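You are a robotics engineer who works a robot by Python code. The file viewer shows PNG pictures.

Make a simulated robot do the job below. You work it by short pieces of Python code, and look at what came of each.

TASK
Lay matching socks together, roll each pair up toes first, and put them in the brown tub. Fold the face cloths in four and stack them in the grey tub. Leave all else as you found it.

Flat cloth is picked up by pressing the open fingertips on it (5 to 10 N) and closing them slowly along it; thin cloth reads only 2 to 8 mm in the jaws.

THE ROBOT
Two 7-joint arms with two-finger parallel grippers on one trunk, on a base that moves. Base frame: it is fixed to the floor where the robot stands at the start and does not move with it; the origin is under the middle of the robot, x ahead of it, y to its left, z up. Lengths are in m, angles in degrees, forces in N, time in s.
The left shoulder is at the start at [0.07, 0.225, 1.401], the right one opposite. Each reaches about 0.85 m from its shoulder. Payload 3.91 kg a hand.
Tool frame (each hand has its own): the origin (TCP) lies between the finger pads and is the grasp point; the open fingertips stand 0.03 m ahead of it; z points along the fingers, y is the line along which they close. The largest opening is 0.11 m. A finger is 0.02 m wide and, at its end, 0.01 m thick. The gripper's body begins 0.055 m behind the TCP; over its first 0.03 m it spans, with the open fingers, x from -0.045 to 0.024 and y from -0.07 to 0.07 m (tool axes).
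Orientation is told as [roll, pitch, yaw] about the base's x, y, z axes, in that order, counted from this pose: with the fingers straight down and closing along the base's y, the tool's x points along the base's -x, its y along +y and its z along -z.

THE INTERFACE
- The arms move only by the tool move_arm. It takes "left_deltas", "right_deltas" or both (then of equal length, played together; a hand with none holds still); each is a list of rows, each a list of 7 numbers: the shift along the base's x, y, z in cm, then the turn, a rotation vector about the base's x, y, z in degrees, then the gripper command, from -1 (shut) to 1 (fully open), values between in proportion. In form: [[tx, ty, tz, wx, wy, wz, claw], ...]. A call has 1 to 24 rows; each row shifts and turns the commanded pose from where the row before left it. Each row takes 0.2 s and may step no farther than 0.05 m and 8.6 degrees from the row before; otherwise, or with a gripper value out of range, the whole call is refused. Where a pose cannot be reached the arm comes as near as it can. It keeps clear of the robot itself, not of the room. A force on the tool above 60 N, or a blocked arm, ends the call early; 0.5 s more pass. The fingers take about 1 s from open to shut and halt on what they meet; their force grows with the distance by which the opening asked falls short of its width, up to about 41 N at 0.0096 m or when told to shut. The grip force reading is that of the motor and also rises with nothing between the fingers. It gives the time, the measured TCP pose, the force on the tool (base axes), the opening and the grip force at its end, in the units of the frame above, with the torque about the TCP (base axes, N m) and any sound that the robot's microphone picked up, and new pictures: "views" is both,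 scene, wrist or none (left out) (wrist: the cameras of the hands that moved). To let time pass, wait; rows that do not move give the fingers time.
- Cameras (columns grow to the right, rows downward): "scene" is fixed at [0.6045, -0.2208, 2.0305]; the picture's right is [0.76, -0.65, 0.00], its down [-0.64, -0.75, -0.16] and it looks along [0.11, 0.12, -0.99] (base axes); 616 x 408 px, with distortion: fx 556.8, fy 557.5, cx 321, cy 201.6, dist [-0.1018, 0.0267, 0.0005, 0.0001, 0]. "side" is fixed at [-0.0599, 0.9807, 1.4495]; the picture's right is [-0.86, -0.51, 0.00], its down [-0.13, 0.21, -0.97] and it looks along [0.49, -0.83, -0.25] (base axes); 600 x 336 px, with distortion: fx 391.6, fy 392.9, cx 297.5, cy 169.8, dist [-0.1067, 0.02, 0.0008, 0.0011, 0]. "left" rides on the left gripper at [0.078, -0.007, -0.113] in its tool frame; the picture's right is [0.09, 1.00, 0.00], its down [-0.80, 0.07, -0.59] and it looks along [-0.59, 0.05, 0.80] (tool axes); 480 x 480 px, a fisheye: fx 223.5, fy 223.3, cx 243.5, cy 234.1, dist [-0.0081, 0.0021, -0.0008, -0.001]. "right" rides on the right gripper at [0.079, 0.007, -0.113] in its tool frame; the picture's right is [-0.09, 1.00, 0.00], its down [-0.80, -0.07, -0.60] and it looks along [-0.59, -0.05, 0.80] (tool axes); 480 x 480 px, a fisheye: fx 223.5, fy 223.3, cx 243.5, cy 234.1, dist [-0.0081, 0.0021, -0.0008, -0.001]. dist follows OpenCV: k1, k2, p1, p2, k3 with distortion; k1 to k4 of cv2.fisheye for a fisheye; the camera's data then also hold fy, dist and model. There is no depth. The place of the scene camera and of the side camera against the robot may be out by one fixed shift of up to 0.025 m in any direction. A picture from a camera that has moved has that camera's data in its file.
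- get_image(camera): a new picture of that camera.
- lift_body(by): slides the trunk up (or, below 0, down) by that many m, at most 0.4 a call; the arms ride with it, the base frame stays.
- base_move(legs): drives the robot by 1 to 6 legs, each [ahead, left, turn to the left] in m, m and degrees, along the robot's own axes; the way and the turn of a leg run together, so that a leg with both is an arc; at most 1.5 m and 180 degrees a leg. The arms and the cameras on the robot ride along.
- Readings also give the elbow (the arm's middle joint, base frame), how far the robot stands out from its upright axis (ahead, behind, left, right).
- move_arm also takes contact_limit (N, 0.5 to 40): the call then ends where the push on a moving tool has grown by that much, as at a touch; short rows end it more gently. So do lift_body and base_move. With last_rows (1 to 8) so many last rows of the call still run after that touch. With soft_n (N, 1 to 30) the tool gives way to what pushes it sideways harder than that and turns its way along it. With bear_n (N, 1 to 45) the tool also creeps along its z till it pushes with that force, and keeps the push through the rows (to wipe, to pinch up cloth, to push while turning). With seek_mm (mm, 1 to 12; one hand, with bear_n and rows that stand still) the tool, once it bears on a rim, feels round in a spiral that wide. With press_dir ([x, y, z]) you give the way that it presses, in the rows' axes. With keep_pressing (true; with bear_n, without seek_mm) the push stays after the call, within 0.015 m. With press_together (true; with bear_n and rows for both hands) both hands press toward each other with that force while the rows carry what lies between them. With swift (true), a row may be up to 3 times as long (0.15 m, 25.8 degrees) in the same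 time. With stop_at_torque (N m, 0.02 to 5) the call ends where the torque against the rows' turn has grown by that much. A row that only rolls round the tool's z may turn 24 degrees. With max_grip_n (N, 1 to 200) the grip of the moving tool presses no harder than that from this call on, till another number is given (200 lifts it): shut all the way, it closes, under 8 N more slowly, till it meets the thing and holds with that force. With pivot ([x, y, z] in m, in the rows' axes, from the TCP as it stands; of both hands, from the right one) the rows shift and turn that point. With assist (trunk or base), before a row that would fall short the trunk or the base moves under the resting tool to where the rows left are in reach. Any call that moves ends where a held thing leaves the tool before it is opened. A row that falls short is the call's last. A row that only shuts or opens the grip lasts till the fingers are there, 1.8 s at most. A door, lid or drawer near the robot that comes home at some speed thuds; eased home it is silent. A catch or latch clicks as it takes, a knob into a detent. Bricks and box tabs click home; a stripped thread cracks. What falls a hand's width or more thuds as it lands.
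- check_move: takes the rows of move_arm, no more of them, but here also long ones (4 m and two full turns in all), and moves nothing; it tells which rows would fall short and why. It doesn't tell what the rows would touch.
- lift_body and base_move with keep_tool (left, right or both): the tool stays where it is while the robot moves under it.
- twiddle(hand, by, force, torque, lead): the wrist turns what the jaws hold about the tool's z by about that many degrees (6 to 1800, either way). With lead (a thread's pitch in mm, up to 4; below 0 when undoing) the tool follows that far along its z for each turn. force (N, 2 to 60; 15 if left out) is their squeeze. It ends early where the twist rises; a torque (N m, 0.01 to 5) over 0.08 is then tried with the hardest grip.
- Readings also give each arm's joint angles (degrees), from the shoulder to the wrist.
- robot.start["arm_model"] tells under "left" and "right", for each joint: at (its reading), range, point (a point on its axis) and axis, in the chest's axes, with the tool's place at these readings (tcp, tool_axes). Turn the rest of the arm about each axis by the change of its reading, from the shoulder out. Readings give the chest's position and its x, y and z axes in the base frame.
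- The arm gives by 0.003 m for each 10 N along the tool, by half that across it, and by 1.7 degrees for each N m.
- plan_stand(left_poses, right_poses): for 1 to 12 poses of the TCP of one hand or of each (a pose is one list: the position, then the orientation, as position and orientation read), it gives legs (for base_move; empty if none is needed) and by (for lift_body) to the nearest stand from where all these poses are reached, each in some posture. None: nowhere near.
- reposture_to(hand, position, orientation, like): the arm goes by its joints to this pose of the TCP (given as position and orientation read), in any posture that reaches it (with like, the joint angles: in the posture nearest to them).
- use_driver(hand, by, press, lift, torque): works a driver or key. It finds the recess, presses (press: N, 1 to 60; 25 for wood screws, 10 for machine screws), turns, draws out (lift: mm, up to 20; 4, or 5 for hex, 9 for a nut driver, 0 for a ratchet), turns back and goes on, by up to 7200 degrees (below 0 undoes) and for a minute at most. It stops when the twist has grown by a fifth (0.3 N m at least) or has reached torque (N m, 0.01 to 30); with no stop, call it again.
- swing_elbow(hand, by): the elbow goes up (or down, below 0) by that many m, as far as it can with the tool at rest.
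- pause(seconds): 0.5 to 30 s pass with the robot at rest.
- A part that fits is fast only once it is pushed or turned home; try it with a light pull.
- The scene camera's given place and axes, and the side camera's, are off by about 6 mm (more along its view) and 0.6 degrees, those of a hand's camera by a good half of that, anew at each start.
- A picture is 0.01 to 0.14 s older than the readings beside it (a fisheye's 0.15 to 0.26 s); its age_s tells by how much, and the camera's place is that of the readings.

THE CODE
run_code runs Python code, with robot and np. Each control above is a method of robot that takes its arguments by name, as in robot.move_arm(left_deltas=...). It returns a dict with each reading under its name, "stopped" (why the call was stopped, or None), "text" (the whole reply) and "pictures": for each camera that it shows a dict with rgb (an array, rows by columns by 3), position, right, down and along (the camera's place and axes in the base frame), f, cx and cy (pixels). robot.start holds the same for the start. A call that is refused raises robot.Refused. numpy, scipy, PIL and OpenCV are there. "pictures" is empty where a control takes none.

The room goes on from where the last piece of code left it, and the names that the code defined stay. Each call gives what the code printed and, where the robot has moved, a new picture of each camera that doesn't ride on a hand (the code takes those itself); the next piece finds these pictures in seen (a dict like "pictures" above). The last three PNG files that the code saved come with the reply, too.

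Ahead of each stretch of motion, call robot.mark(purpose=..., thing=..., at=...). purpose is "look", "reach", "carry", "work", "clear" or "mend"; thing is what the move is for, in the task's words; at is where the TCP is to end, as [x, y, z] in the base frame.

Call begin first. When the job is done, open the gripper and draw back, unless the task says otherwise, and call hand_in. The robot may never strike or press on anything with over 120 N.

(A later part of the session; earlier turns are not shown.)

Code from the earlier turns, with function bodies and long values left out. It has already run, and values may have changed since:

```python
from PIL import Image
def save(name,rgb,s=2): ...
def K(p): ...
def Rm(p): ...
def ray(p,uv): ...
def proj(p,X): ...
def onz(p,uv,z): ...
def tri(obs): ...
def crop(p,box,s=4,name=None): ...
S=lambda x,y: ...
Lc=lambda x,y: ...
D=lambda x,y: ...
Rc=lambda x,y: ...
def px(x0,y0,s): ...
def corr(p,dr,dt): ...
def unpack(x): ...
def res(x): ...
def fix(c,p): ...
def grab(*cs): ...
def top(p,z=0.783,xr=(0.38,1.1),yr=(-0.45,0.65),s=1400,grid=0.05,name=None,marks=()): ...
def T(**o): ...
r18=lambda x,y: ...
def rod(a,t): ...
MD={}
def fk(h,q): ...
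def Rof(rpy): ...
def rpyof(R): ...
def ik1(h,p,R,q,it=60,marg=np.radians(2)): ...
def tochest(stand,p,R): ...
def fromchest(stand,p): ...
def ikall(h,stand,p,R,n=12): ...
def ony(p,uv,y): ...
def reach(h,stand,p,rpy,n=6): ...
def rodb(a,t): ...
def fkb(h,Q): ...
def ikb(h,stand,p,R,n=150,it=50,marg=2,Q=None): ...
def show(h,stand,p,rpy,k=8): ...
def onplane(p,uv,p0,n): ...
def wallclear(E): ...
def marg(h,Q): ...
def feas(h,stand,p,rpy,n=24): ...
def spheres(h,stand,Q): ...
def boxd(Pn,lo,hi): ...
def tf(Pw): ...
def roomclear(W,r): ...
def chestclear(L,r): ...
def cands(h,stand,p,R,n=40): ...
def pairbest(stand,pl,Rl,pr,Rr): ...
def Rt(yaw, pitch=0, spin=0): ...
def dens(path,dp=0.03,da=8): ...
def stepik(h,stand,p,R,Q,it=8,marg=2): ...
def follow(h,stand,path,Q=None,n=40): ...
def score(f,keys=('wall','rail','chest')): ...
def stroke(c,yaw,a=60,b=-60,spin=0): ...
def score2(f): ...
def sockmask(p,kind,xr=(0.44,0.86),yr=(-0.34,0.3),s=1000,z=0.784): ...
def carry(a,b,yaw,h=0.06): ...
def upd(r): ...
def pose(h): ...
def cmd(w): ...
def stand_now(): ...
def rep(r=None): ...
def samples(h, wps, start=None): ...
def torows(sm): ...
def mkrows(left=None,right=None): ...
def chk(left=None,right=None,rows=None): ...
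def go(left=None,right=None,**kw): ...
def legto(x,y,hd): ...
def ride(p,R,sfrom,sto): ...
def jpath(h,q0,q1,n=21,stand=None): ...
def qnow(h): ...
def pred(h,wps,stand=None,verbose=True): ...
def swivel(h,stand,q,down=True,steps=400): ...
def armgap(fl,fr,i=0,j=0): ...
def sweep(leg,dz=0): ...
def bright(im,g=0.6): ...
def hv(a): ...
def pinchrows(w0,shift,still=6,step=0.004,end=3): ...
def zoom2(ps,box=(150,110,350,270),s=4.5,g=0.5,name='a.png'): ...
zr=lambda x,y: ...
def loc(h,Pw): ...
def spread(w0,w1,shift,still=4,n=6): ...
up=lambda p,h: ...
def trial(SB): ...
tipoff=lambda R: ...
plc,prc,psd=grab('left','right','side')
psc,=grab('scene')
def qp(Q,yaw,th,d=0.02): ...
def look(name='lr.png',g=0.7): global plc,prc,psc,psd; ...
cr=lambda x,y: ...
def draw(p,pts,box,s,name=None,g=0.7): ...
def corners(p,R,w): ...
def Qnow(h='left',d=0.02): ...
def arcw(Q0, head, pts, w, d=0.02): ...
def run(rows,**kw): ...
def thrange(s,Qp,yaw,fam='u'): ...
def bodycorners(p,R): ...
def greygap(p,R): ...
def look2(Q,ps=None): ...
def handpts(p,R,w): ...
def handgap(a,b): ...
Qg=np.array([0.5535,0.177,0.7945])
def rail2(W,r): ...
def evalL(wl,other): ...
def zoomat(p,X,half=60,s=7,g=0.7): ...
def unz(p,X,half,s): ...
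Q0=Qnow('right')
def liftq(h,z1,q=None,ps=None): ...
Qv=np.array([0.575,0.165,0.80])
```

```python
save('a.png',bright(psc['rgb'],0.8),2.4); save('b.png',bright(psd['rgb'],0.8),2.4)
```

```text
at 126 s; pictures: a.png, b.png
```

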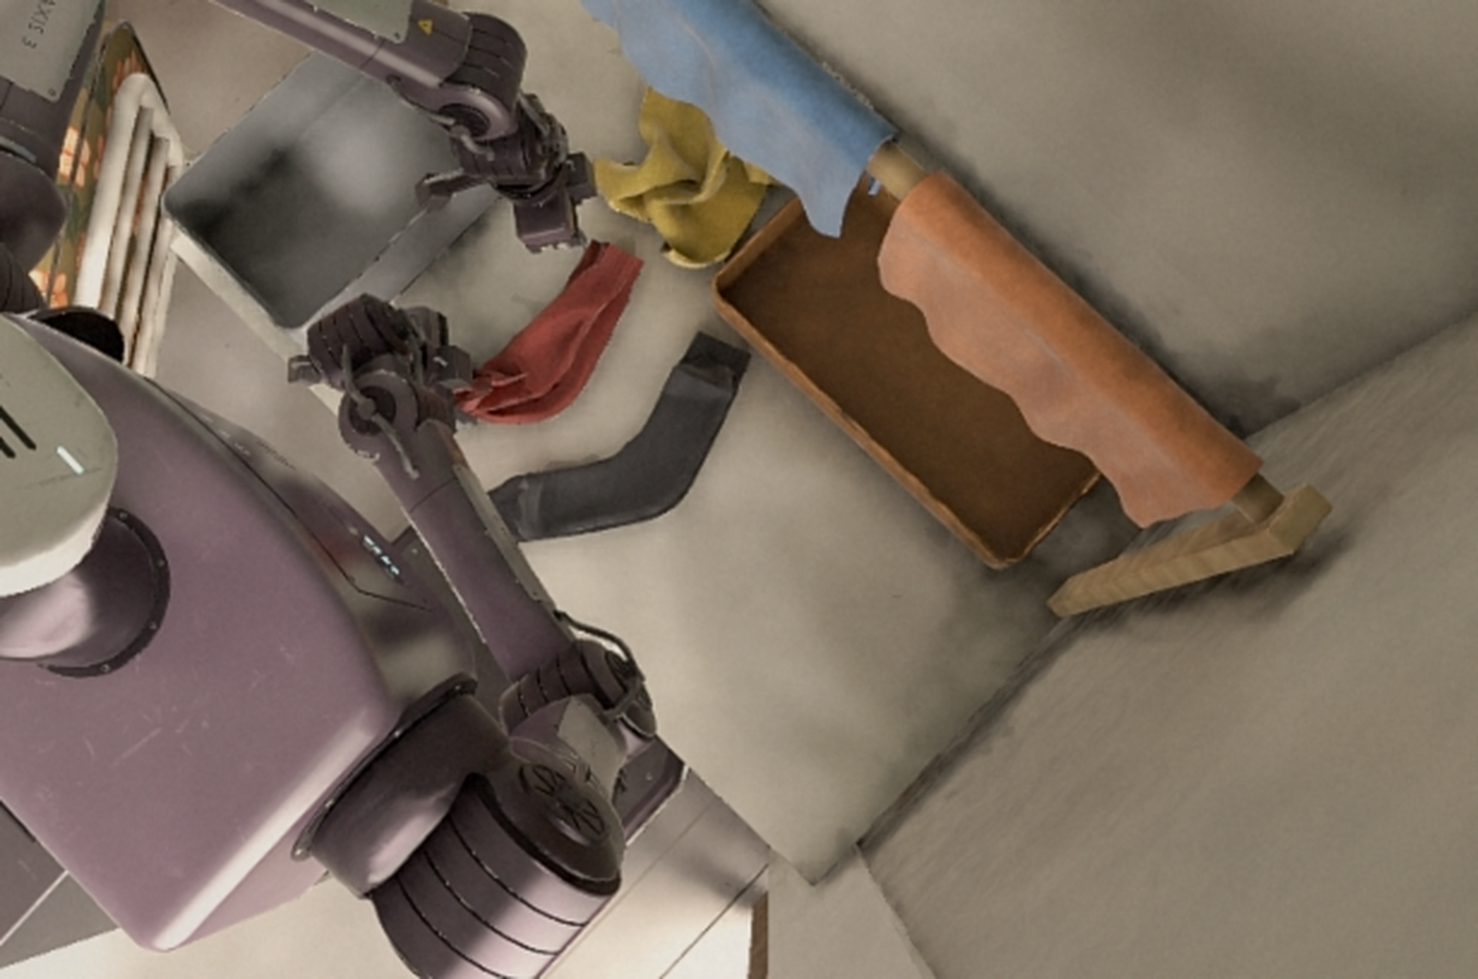

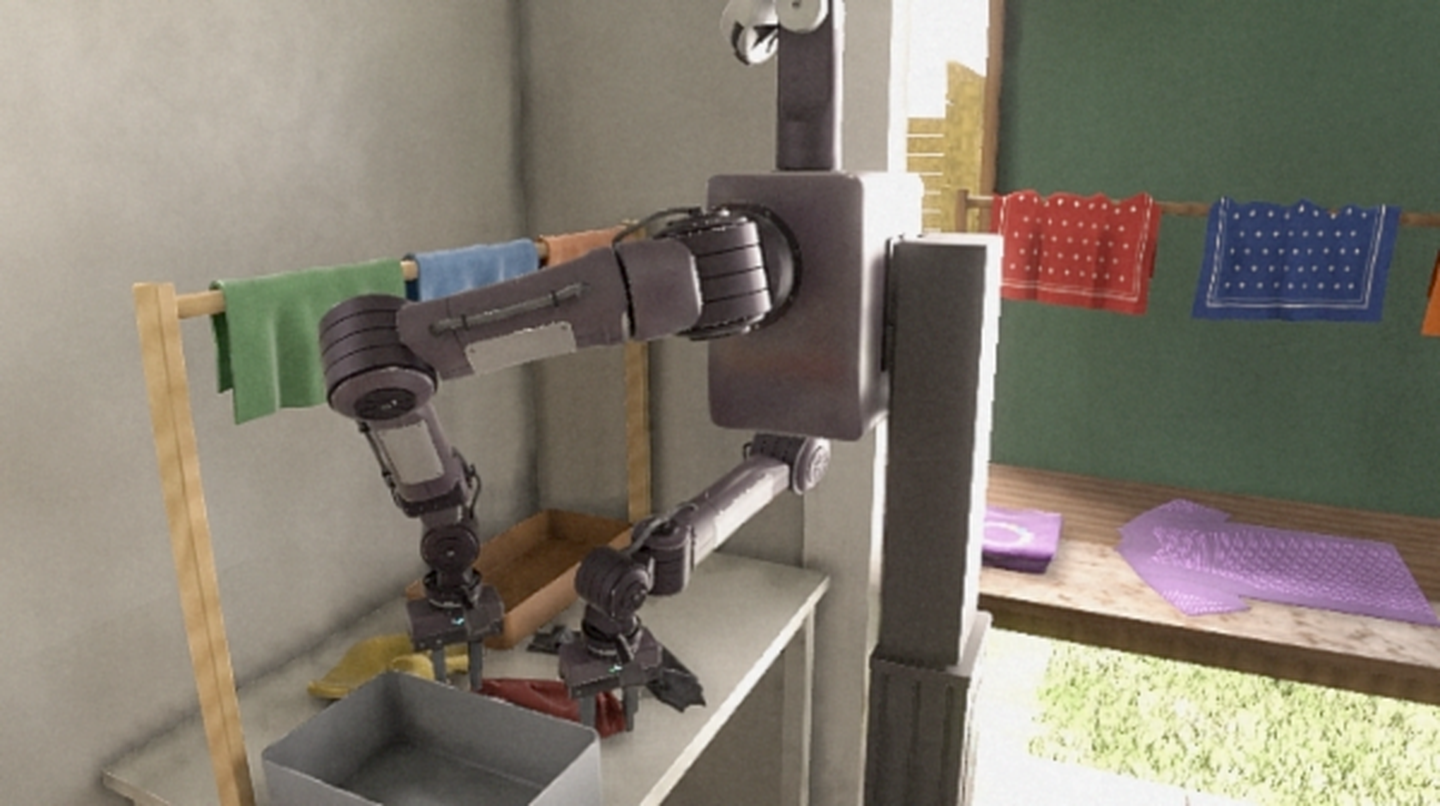

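```python
Qr=Qnow('right'); print(Qr)
ims=[zoomat(prc,Qr+[0.01,0,0.01],70,6,0.55),zoomat(plc,Qr+0.04*hv(-33),70,6,0.55)]
Image.fromarray(np.hstack(ims)).save('a.png')
Image.fromarray(np.hstack([zoomat(psd,Qr,35,12,0.55),zoomat(psc,Qr+0.04*hv(-33),42,10,0.55)])).save('b.png')
print(np.degrees(MD['left']['lim']).round(), np.degrees(MD['right']['lim']).round())
for j in robot.start['arm_model']['left']['joints'] if 'joints' in robot.start['arm_model']['left'] else [robot.start['arm_model']['left']]: print(j)
```

```text
[0.5531 0.1786 0.7933]
[[ -66.  170.]
 [ -23.  147.]
 [-147.  147.]
 [   2.  144.]
 [ -84.   84.]
 [-115.  115.]
 [-172.  172.]] [[ -66.  170.]
 [ -23.  147.]
 [-147.  147.]
 [   2.  144.]
 [ -84.   84.]
 [-115.  115.]
 [-172.  172.]]
{'at': [145.26, 9.33, -137.0, 75.06, -77.39, 60.01, 138.66], 'range': [[-66.0, 170.0], [-23.0, 147.0], [-147.0, 147.0], [2.0, 144.0], [-84.0, 84.0], [-115.0, 115.0], [-172.0, 172.0]], 'point': [[0.0645, 0.156, 0.0003], [0.0645, 0.226, 0.0003], [0.1148, 0.2406, 0.0735], [0.2455, 0.2613, 0.2377], [0.4772, 0.0946, 0.226], [0.5263, 0.1374, 0.1888], [0.5267, 0.1373, 0.1338]], 'axis': [[0.0, -1.0, 0.0007], [-0.824, 0.0004, 0.5666], [-0.5591, -0.1627, -0.813], [0.4948, 0.7214, -0.4846], [-0.3686, -0.3308, -0.8687], [-0.66, 0.7512, -0.006], [-0.0079, 0.0011, 1.0]], 'slides': [False, False, False, False, False, False, False], 'tcp': [0.5278, 0.1372, -0.0012], 'tool_axes': [[-1.0, 0.0006, -0.0079], [0.0006, 1.0, -0.0011], [0.0079, -0.0011, -1.0]]}
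at 126 s; pictures: a.png, b.png
```

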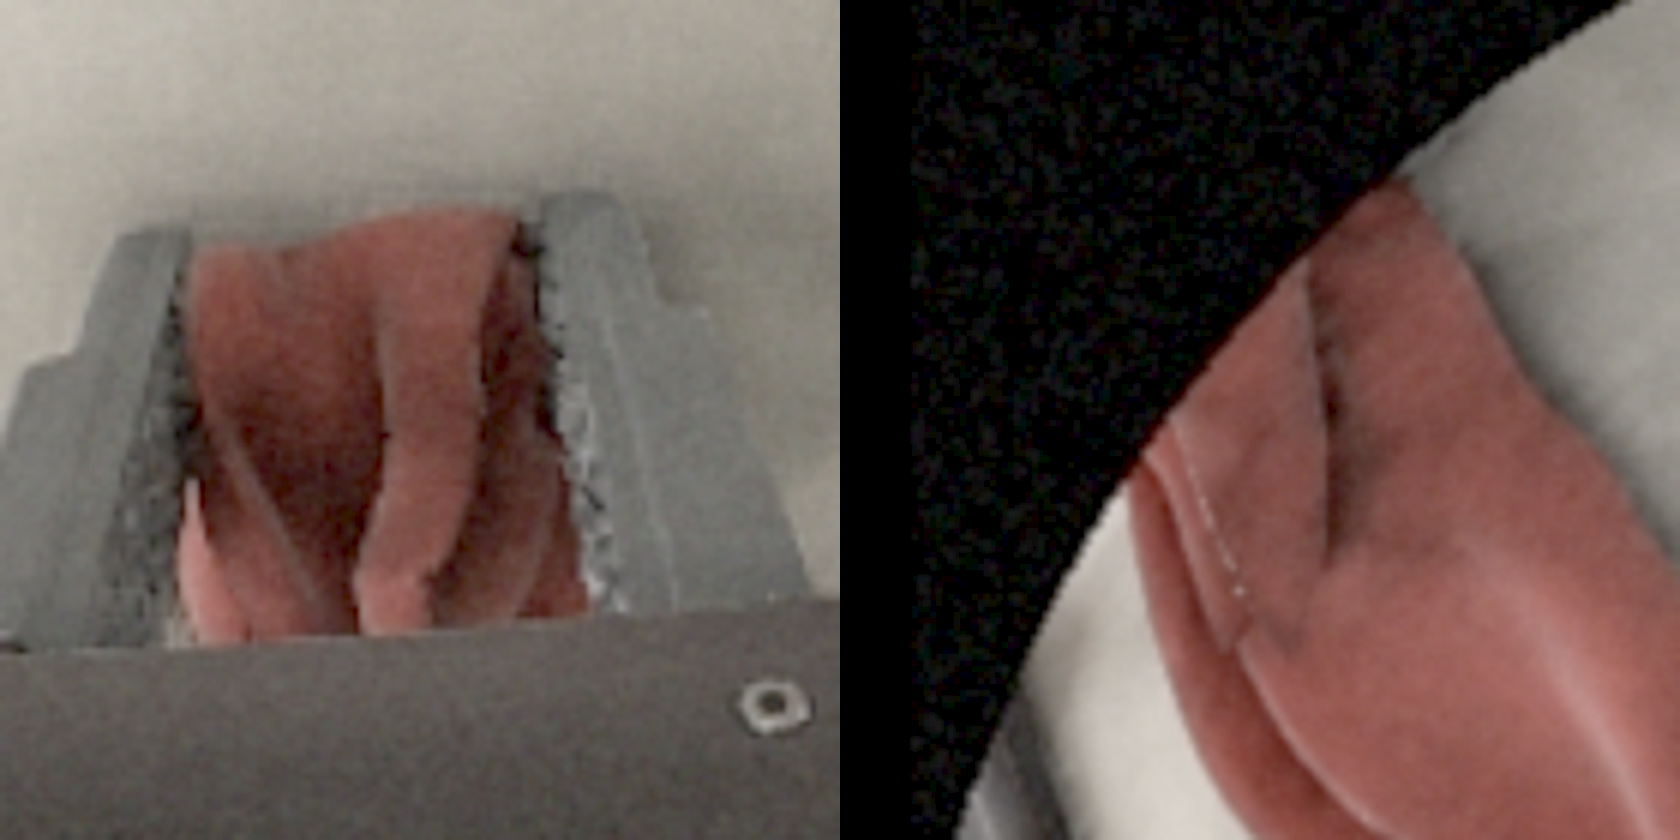

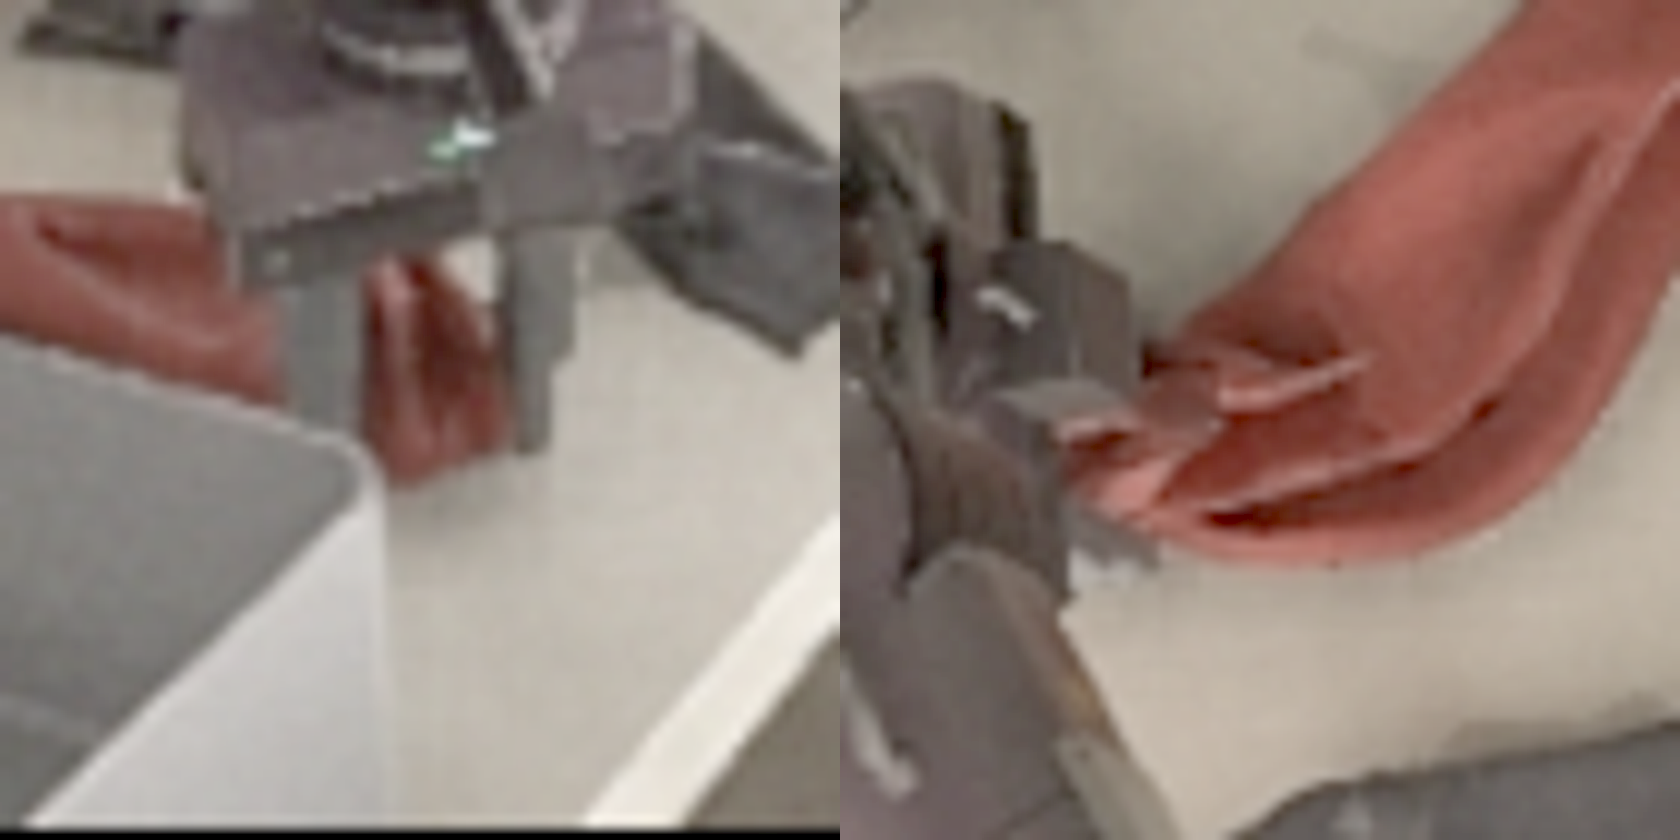

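```python
uS=unz(psd,Qr,35,12); uC=unz(psc,Qr+0.04*hv(-33),42,10); uR=unz(prc,Qr+[0.01,0,0.01],70,6); uL=unz(plc,Qr+0.04*hv(-33),70,6)
print('kink',tri([(psd,uS(398,268)),(prc,uR(398,600))]))
print('kink+scene',tri([(psd,uS(398,268)),(prc,uR(398,600)),(psc,uC(1130-840,415))]))
print('top horn',tri([(plc,uL(1325-840,570)),(psc,uC(1372-840,358))]))
print('top horn2',tri([(plc,uL(1230-840,650)),(psc,uC(1400-840,435))]))
for z in (0.80,0.81,0.82,0.83): print(z,onz(psc,uC(1220-840,420),z).round(3),onz(psc,uC(1220-840,385),z).round(3),onz(psc,uC(1170-840,455),z).round(3))
```

```text
kink (array([0.5578, 0.1793, 0.8333]), [array([0.2, 0.3]), array([0.8, 1.9])])
kink+scene (array([0.5659, 0.1705, 0.825 ]), [array([-0. ,  0.7]), array([-2.5,  2.6]), array([-0.1, -0.5])])
top horn (array([0.6138, 0.1535, 0.797 ]), [array([1.1, 2.3]), array([-0.9,  0.3])])
top horn2 (array([0.6088, 0.1338, 0.7997]), [array([0.4, 0.8]), array([-0.3,  0.1])])
0.8 [[0.58  0.163 0.8  ]] [[0.585 0.17  0.8  ]] [[0.566 0.164 0.8  ]]
0.81 [[0.58 0.16 0.81]] [[0.585 0.167 0.81 ]] [[0.566 0.161 0.81 ]]
0.82 [[0.58  0.157 0.82 ]] [[0.585 0.163 0.82 ]] [[0.566 0.158 0.82 ]]
0.83 [[0.58  0.154 0.83 ]] [[0.585 0.16  0.83 ]] [[0.567 0.155 0.83 ]]
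at 126 s; pictures: none, as the robot has not moved
```

```python
other=(*pose('right'),0.04)
Qp=np.array([0.580,0.161,0.827])
for yaw,th in((-33,-40),(-25,-40),(-25,-48),(-20,-50)):
    R=Rt(yaw,th); pre=Qp-0.035*R[:,2]
    wl=[(*qp([0.665,0.16,0.85],yaw,th*0.6),0.04,4),(*qp(pre,yaw,th),0.04,4),(*qp(Qp,yaw,th),0.04,3),(*qp([0.602,0.147,0.803],yaw,th),0.04,3)]
    print(yaw,th); fl=evalL(wl,other); chk(left=wl)
```

```text
-33 -40
pred left err 0.0000 [  68.   -7. -133.   61.  -79.   21.  120.] el [0.64 0.22 1.23] {'wall': 0.349, 'rail': 0.014, 'postL': 0.123, 'back': 0.243, 'grey': 0.026, 'brown': 0.076, 'chest': 0.08}
 hand [0.055, 0.035, 0.042, 0.055, 0.061, 0.055, 0.043, 0.032, 0.022, 0.022, 0.022, 0.013, 0.021, 0.028, 0.035] 
 grey [0.017, 0.042, 0.067, 0.092, 0.117, 0.121, 0.124, 0.125, 0.126, 0.121, 0.117, 0.112, 0.116, 0.121, 0.126] 
 rail [0.048, 0.036, 0.029, 0.026, 0.028, 0.035, 0.04, 0.046, 0.052, 0.058, 0.063, 0.066, 0.068, 0.071, 0.074]
check: every row is in reach
-25 -40
pred left err 0.0000 [  67.   -3. -130.   60.  -79.   22.  123.] el [0.64 0.23 1.22] {'wall': 0.367, 'rail': 0.011, 'postL': 0.123, 'back': 0.243, 'grey': 0.026, 'brown': 0.081, 'chest': 0.086}
 hand [0.055, 0.033, 0.043, 0.056, 0.063, 0.051, 0.04, 0.029, 0.019, 0.019, 0.018, 0.009, 0.016, 0.024, 0.031] 
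 grey [0.017, 0.04, 0.064, 0.087, 0.11, 0.113, 0.116, 0.119, 0.121, 0.115, 0.108, 0.103, 0.107, 0.112, 0.117] 
 rail [0.048, 0.042, 0.036, 0.031, 0.028, 0.025, 0.024, 0.023, 0.024, 0.03, 0.036, 0.04, 0.045, 0.051, 0.058, 0.064, 0.066, 0.067, 0.07]
check: every row is in reach
-25 -48
pred left err 0.0002 [  64.  -15. -145.   44.  -82.   40.  115.] el [0.63 0.17 1.21] {'wall': 0.341, 'rail': 0.007, 'postL': 0.123, 'back': 0.237, 'grey': 0.026, 'brown': 0.064, 'chest': 0.057}
 hand [0.055, 0.035, 0.048, 0.066, 0.062, 0.051, 0.041, 0.032, 0.024, 0.024, 0.019, 0.01, 0.017, 0.024, 0.031] 
 grey [0.017, 0.041, 0.066, 0.09, 0.113, 0.116, 0.119, 0.122, 0.124, 0.119, 0.113, 0.107, 0.112, 0.117, 0.123] 
 rail [0.048, 0.04, 0.033, 0.027, 0.023, 0.021, 0.02, 0.021, 0.023, 0.027, 0.032, 0.04, 0.052, 0.057, 0.063, 0.067, 0.071, 0.077, 0.088]
check: every row is in reach
-20 -50
pred left err 0.0042 [  63.  -14. -145.   42.  -82.   44.  116.] el [0.63 0.18 1.21] {'wall': 0.353, 'rail': 0.005, 'postL': 0.123, 'back': 0.229, 'grey': 0.026, 'brown': 0.059, 'chest': 0.059}
 hand [0.055, 0.035, 0.05, 0.07, 0.06, 0.049, 0.039, 0.031, 0.023, 0.023, 0.017, 0.009, 0.015, 0.022, 0.029] 
 grey [0.017, 0.04, 0.064, 0.087, 0.11, 0.112, 0.114, 0.116, 0.118, 0.112, 0.107, 0.102, 0.107, 0.112, 0.118] 
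 rail [0.048, 0.04, 0.032, 0.026, 0.022, 0.019, 0.018, 0.019, 0.02, 0.024, 0.029, 0.038, 0.051, 0.057, 0.063, 0.066, 0.071, 0.08, 0.086]
check: every row is in reach
at 126 s; pictures: scene, side
```

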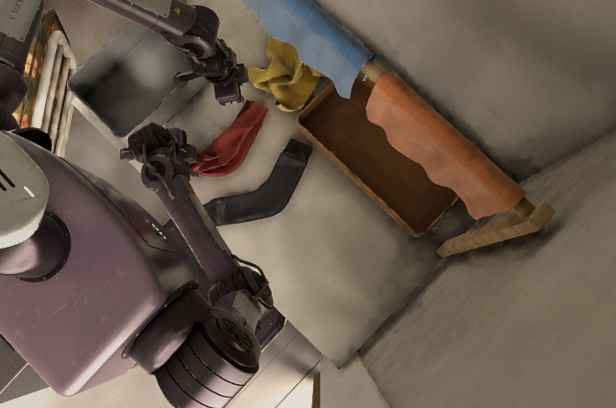

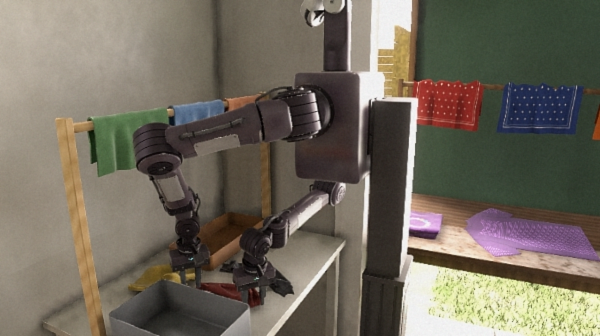

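```python
yaw,th=-33,-40; R=Rt(yaw,th); pre=Qp-0.025*R[:,2]+0.012*hv(-33)
wl=[(*qp([0.665,0.16,0.845],yaw,th*0.6),0.04,4),(*qp(pre,yaw,th),0.04,4)]
robot.mark(purpose='reach',thing='toe of the lower red sock',at=list(qp(Qp,yaw,th)[0]))
r=go(left=wl); look()
Image.fromarray(np.hstack([zoomat(plc,Qp,80,5.5,0.55),zoomat(prc,Qp,80,5.5,0.55)])).save('a.png')
```

```text
text: ["left joints allow a turn about the tool's z of: [300.0, -50.0]", 'stops so far: 1, the hardest at 101 N']
  left [0.6143, 0.1373, 0.862] [-0.2, 39.9, -33.4] F [0.3, -2.2, 0.8] w 0.0405 g 0.1 q [77.2, -4.5, -133.5, 74.0, -77.0, 24.3, 126.4] el [0.662, 0.229, 1.272]
  right [0.5505, 0.1799, 0.8134] [0.0, -10.2, -33.2] F [-0.5, -0.4, 0.1] w 0.0401 g 0.1 q [10.3, -6.5, -79.0, 75.0, 6.7, -88.2, 112.0] el [0.476, -0.155, 1.061]
  t 127.6 stand (0.3295, 0.0007, 7.1, 1.3509)
at 128 s; pictures: scene, side, lr.png, a.png
```

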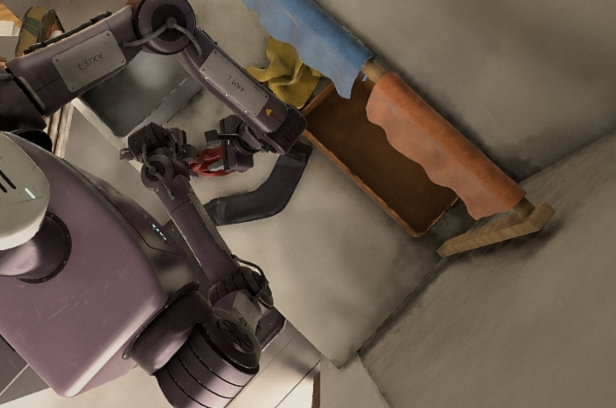

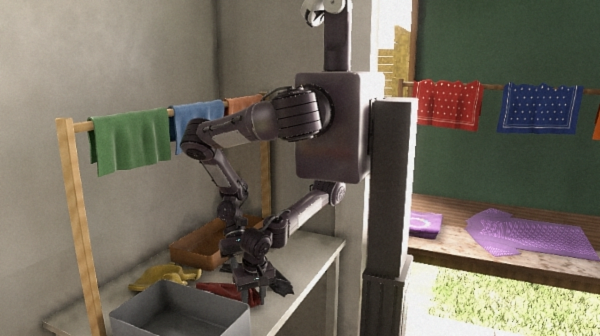

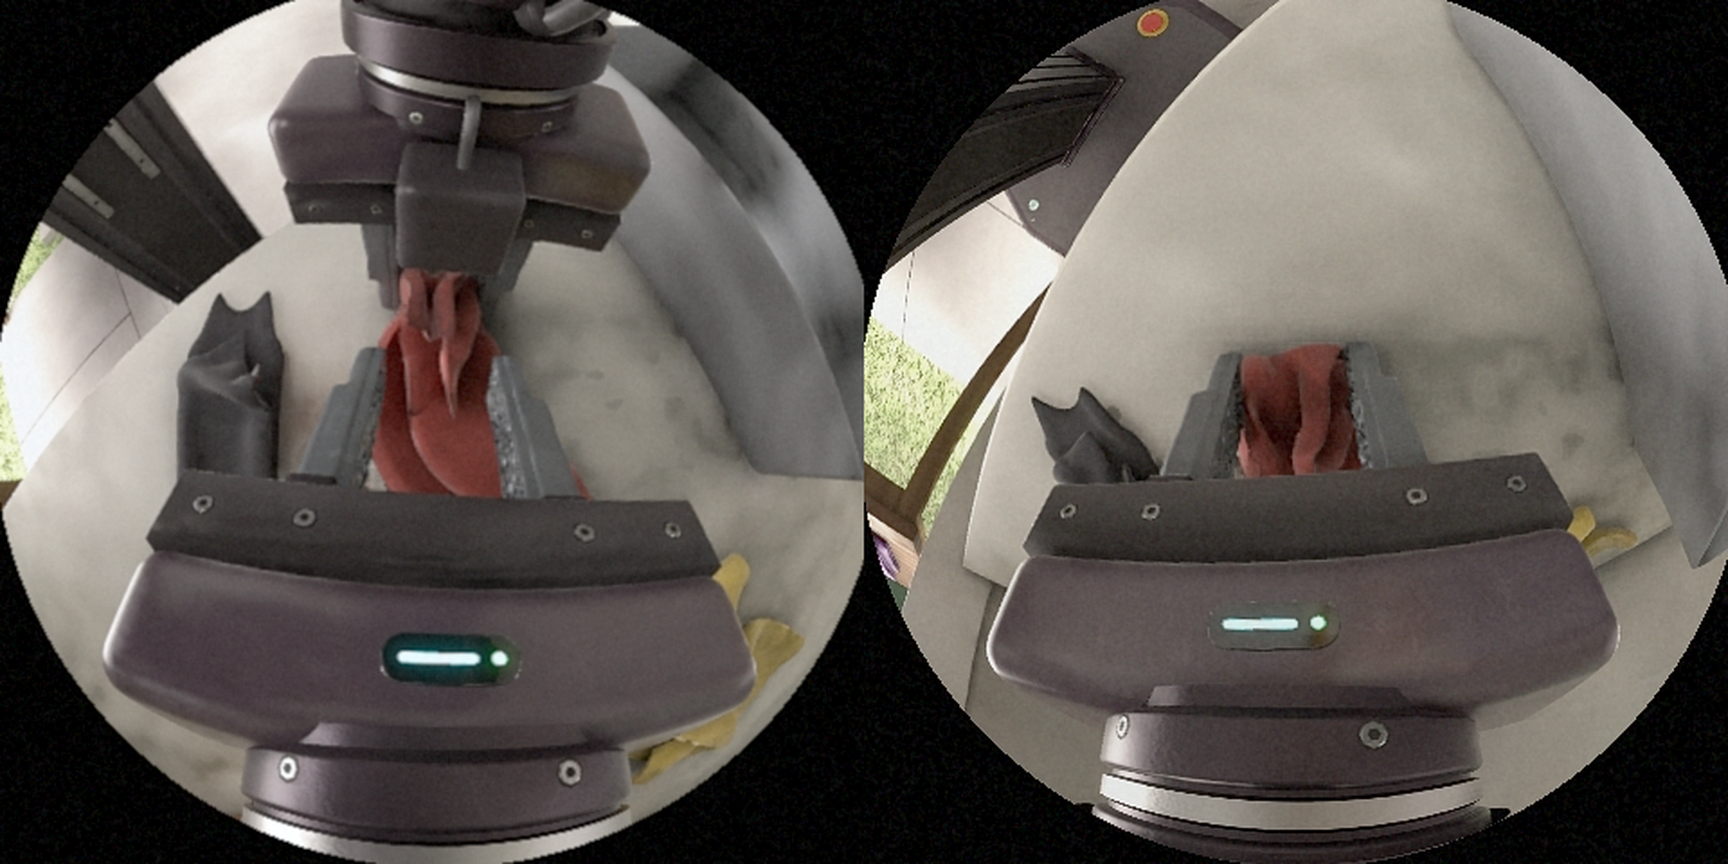

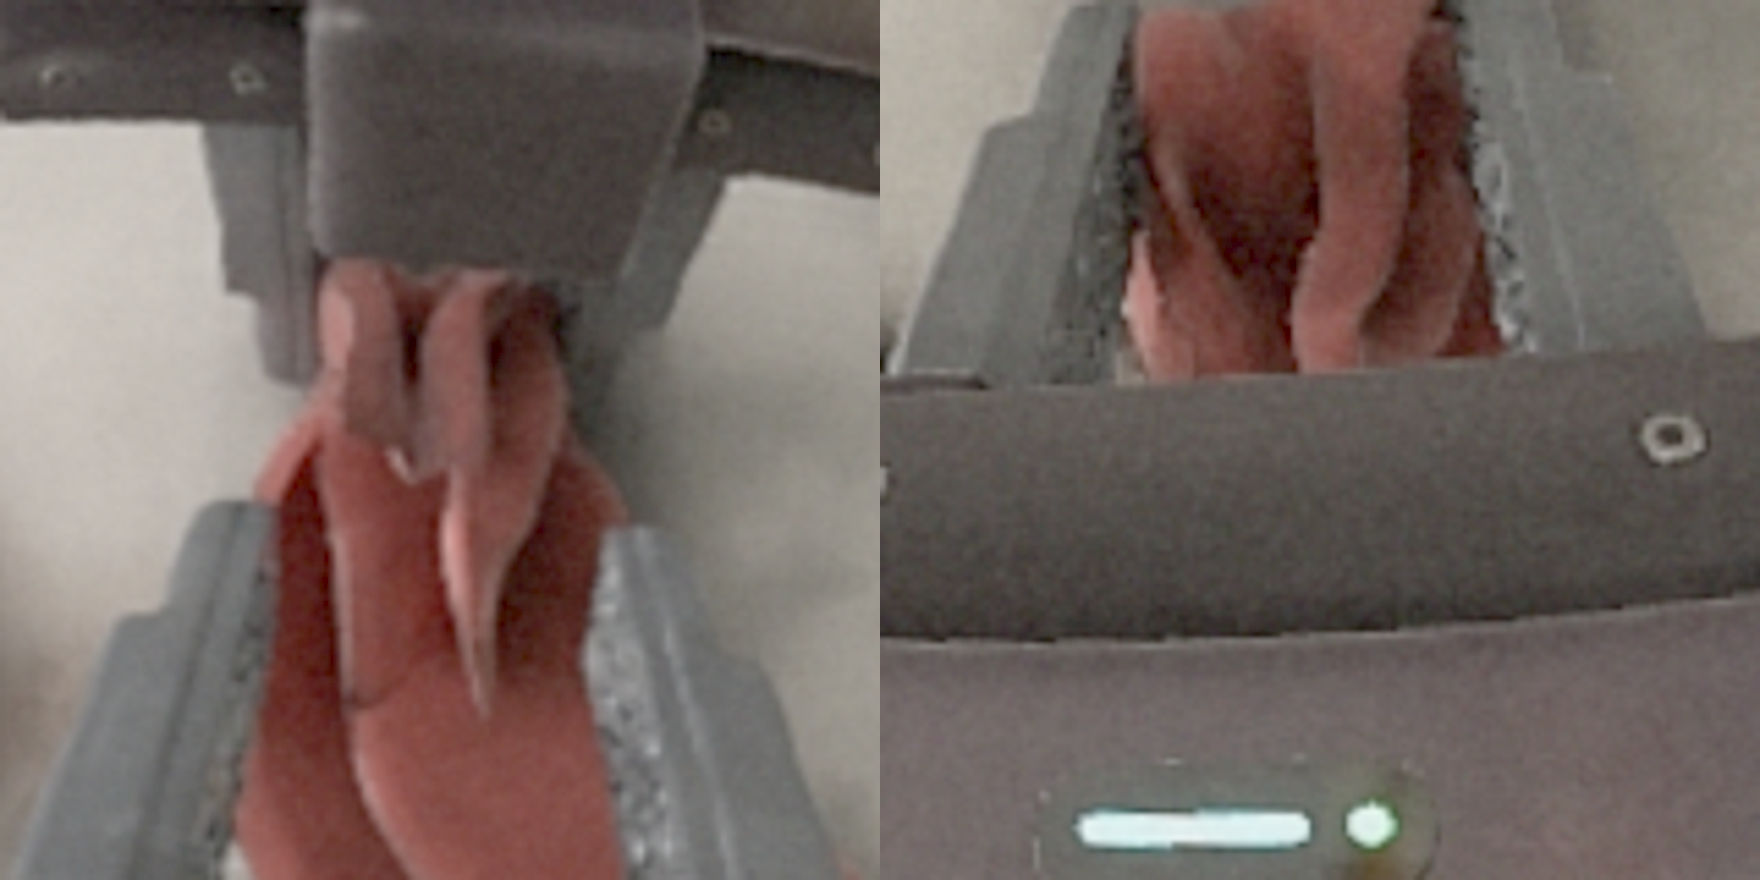

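```python
uL=unz(plc,Qp,80,5.5); uR=unz(prc,Qp,80,5.5)
u0,v0=np.round(proj(plc,Qp)[0]).astype(int)
for X in ([0.6138,0.1535,0.797],[0.6088,0.1338,0.7997],[0.5578,0.1793,0.8333],[0.58,0.154,0.83],[0.58,0.16,0.81],[0.585,0.163,0.82]):
    uv=proj(plc,X)[0]; print(X,((uv-[u0-80,v0-80]+.5)*5.5).round())
for nm,uv in (('valley end',(410,478)),('ridge R end',(370,440)),('ridge L end',(460,470)),('horn',(485,715)),('ridge L kink',(450,330))):
    print(nm,[onz(plc,uL(*uv),z)[0].round(3) for z in (0.80,0.81,0.82,0.83,0.84)])
print(tri([(plc,uL(450,330)),(prc,uR(1325-880,340))]))
Image.fromarray(np.hstack([zoomat(psd,Qr,35,12,0.55),zoomat(psc,Qr+0.04*hv(-33),42,10,0.55)])).save('b.png')
```

```text
[0.6138, 0.1535, 0.797] [492. 691.]
[0.6088, 0.1338, 0.7997] [373. 721.]
[0.5578, 0.1793, 0.8333] [481. 251.]
[0.58, 0.154, 0.83] [402. 460.]
[0.58, 0.16, 0.81] [431. 478.]
[0.585, 0.163, 0.82] [468. 479.]
valley end [array([0.576, 0.159, 0.8  ]), array([0.579, 0.157, 0.81 ]), array([0.581, 0.155, 0.82 ]), array([0.583, 0.154, 0.83 ]), array([0.585, 0.152, 0.84 ])]
ridge R end [array([0.567, 0.156, 0.8  ]), array([0.57 , 0.155, 0.81 ]), array([0.573, 0.153, 0.82 ]), array([0.575, 0.152, 0.83 ]), array([0.578, 0.15 , 0.84 ])]
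ridge L end [array([0.579, 0.167, 0.8  ]), array([0.581, 0.165, 0.81 ]), array([0.583, 0.163, 0.82 ]), array([0.585, 0.161, 0.83 ]), array([0.587, 0.159, 0.84 ])]
horn [array([0.617, 0.15 , 0.8  ]), array([0.617, 0.149, 0.81 ]), array([0.617, 0.148, 0.82 ]), array([0.617, 0.147, 0.83 ]), array([0.617, 0.145, 0.84 ])]
ridge L kink [array([0.556, 0.178, 0.8  ]), array([0.559, 0.175, 0.81 ]), array([0.563, 0.172, 0.82 ]), array([0.566, 0.17 , 0.83 ]), array([0.569, 0.167, 0.84 ])]
(array([0.5647, 0.172 , 0.8246]), [array([1.1, 0.2]), array([-1.4,  0. ])])
at 128 s; pictures: b.png
```

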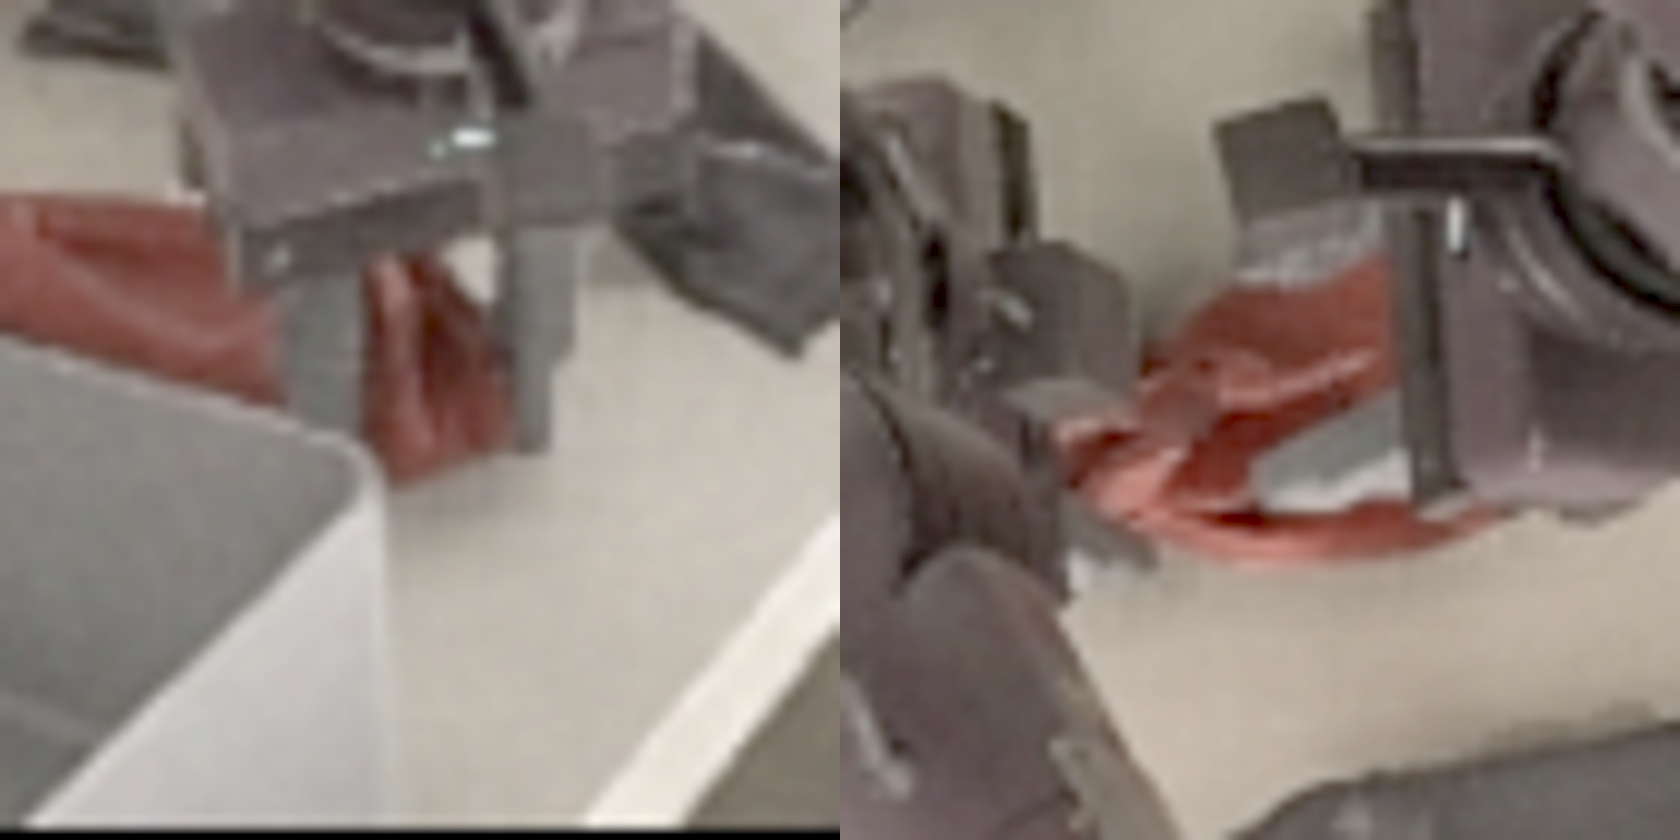

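```python
Qp=np.array([0.576,0.162,0.818]); yaw,th=-33,-40
wl=[(*qp([0.590,0.153,0.824],yaw,th),0.04,2),(*qp(Qp,yaw,th),0.04,2),(None,None,0.0,4),(None,None,0.0,1)]
evalL(wl,(*pose('right'),0.04)); r=chk(left=wl); assert 'every row' in r['text']
r=go(left=wl); look()
Image.fromarray(np.hstack([zoomat(plc,Qp,80,5.5,0.55),zoomat(prc,Qp,80,5.5,0.55)])).save('a.png')
```

```text
pred left err 0.0000 [  73.   -3. -136.   75.  -74.   21.  128.] el [0.65 0.24 1.25] {'wall': 0.348, 'rail': 0.043, 'postL': 0.231, 'back': 0.293, 'grey': 0.116, 'brown': 0.093, 'chest': 0.092}
 hand [0.031, 0.032, 0.025, 0.016, 0.007, 0.008, 0.007, 0.008, 0.01, 0.01] 
 grey [0.131, 0.126, 0.12, 0.115, 0.109, 0.109, 0.109, 0.109, 0.109, 0.109] 
 rail [0.053, 0.059, 0.064, 0.064, 0.064, 0.064, 0.064, 0.064, 0.064, 0.064]
check: every row is in reach
  text: ["left joints allow a turn about the tool's z of: [300.0, -50.0]", 'stops so far: 1, the hardest at 101 N']
  left [0.5864, 0.1555, 0.8326] [0.2, 40.1, -32.7] F [-0.9, -3.0, 1.1] w 0.0037 g 41.0 q [73.2, -1.7, -135.0, 75.8, -74.1, 19.6, 128.3] el [0.655, 0.243, 1.251]
  right [0.5506, 0.1802, 0.8133] [0.0, -10.2, -33.2] F [-0.4, -0.2, 0.2] w 0.0401 g 0.1 q [10.3, -6.5, -79.0, 75.0, 6.7, -88.2, 112.0] el [0.476, -0.155, 1.061]
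  t 135.9 stand (0.3295, 0.0007, 7.1, 1.3509)
at 136 s; pictures: scene, side, lr.png, a.png
```

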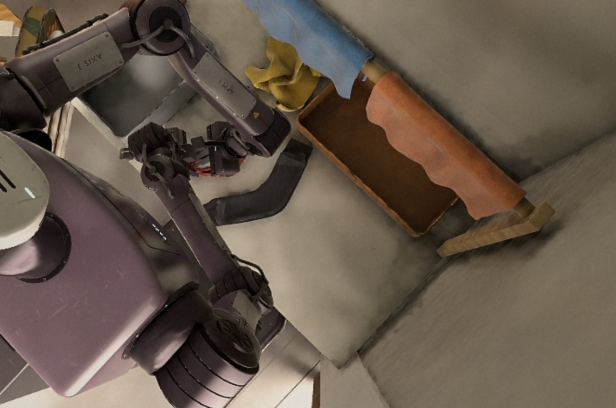

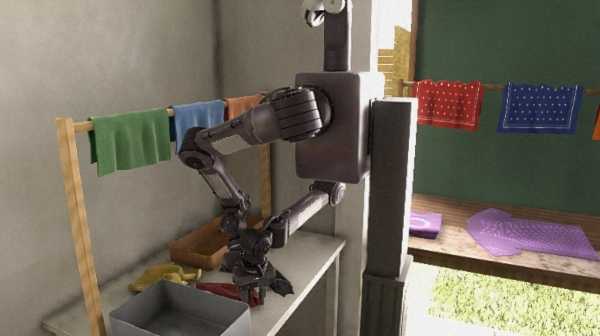

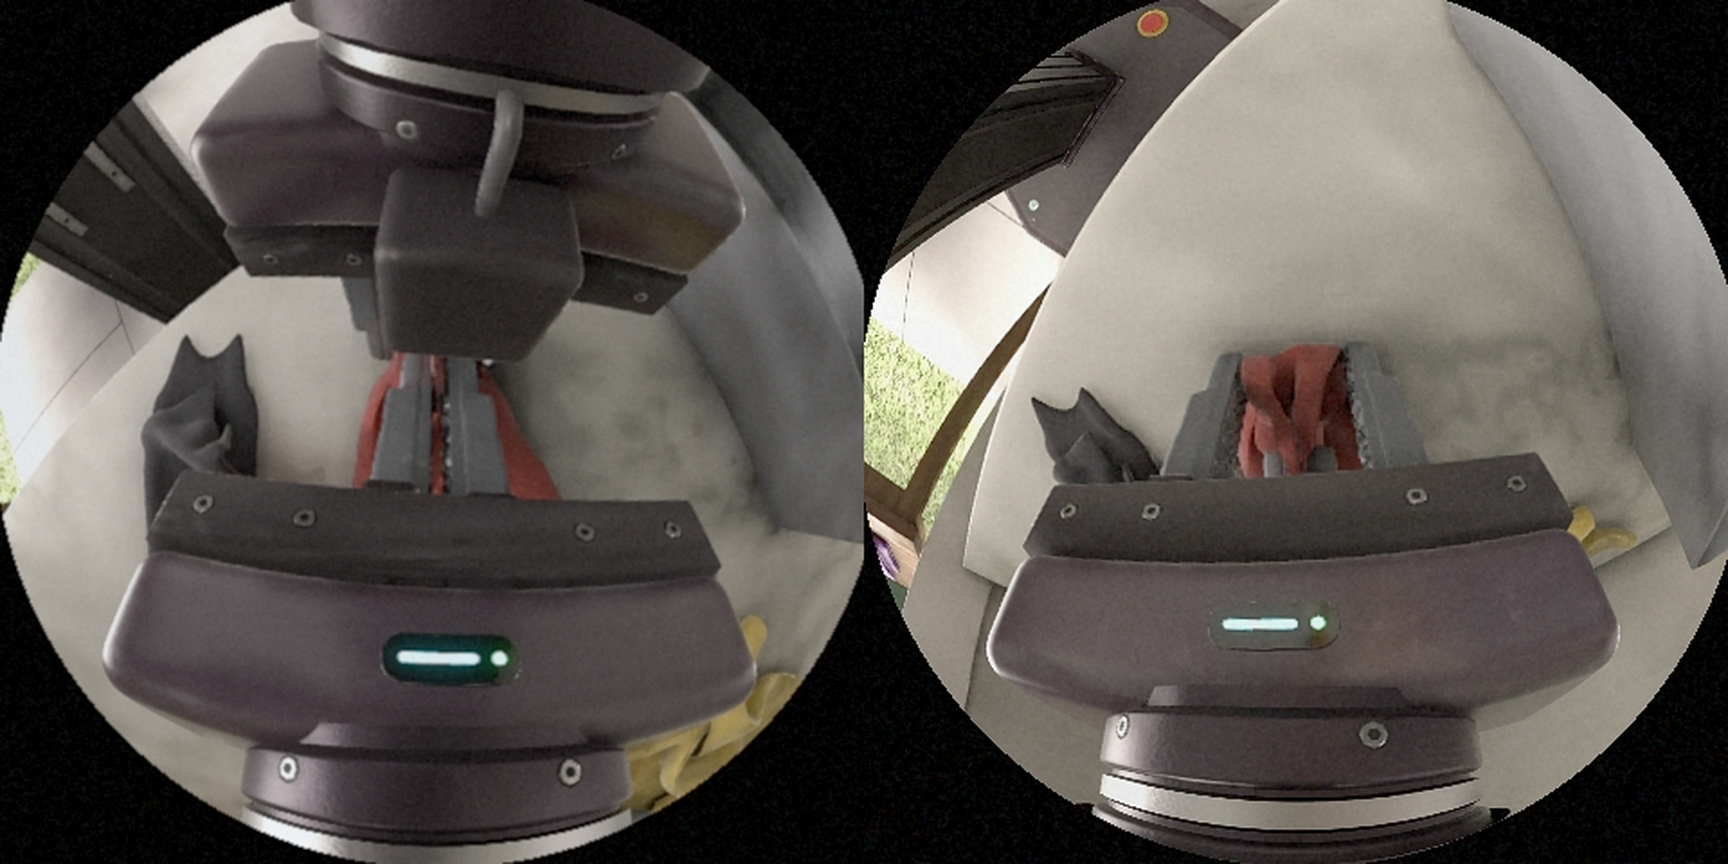

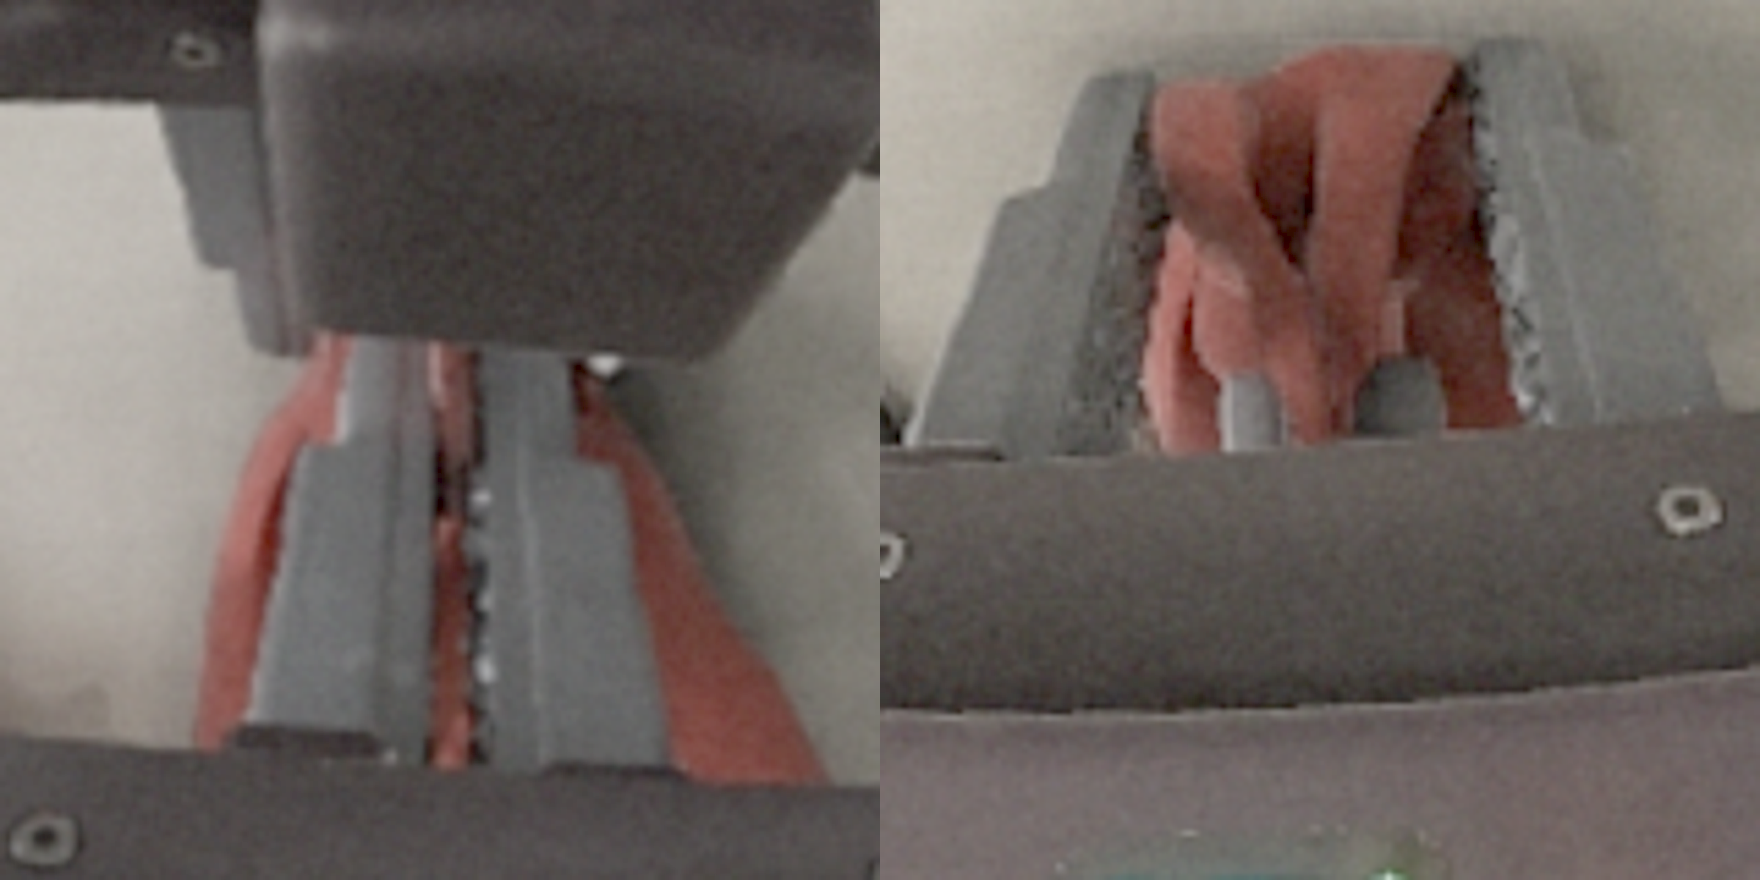

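```python
Qr=Qnow('right'); Ql=Qnow('left')
wr=[(*qp(Qr+[0,0,0.001],-33,10),0.07,3),(*qp(Qr+[-0.012,0.002,0.03],-30,6),0.07,3),(*qp([0.505,0.15,0.845],-25,0),0.06,3),(*qp([0.495,0.09,0.848],-20,0),0.04,2),(*qp([0.53,-0.015,0.848],-12,-2),0.03,3),(np.array([0.57,-0.09,0.87]),Rt(-8,-3),0.03,3)]
wl=[(*qp(Ql+0.003*hv(-33),-33,-40),0.0,3),(*qp(Ql+0.016*hv(-33)+[0,0,-0.004],-33,-40),0.0,3),(*qp(Ql+0.022*hv(-33)+[0,0,-0.010],-33,-40),0.0,3),(None,None,0.0,8)]
fr=pred('right',wr); fl=pred('left',wl); print(armgap(fl,fr).round(3))
sr,sl=samples('right',wr),samples('left',wl); print(len(sr),len(sl),[round(handgap(a,b),3) for a,b in zip(sr,sl)])
print([round(float(boxd(tf(handpts(*s)),[0.497,0.243,0],[0.795,0.445,0.882]).min()),3) for s in sr])
r=chk(left=wl,right=wr)
```

```text
pred right err 0.0000 [-35.  13. -20. 123. -13. -89.  52.] el [ 0.28 -0.29  1.1 ] {'wall': 0.05, 'rail': 0.215, 'postL': 0.314, 'back': 0.441, 'grey': 0.041, 'brown': 0.2, 'chest': -0.001}
pred left err 0.0000 [  71.   -7. -137.   66.  -75.   23.  124.] el [0.65 0.22 1.24] {'wall': 0.354, 'rail': 0.057, 'postL': 0.231, 'back': 0.3, 'grey': 0.115, 'brown': 0.086, 'chest': 0.084}
[0.012 0.013 0.013 0.014 0.023 0.029 0.033 0.032 0.03  0.031 0.032 0.034 0.035 0.04  0.038 0.041 0.047 0.075]
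18 18 [0.01, 0.014, 0.019, 0.024, 0.028, 0.03, 0.027, 0.026, 0.03, 0.035, 0.031, 0.026, 0.026, 0.027, 0.023, 0.037, 0.053, 0.072]
[0.033, 0.033, 0.034, 0.034, 0.043, 0.048, 0.049, 0.061, 0.073, 0.085, 0.112, 0.14, 0.175, 0.21, 0.246, 0.272, 0.298, 0.324]
check: every row is in reach
at 136 s; pictures: scene, side
```

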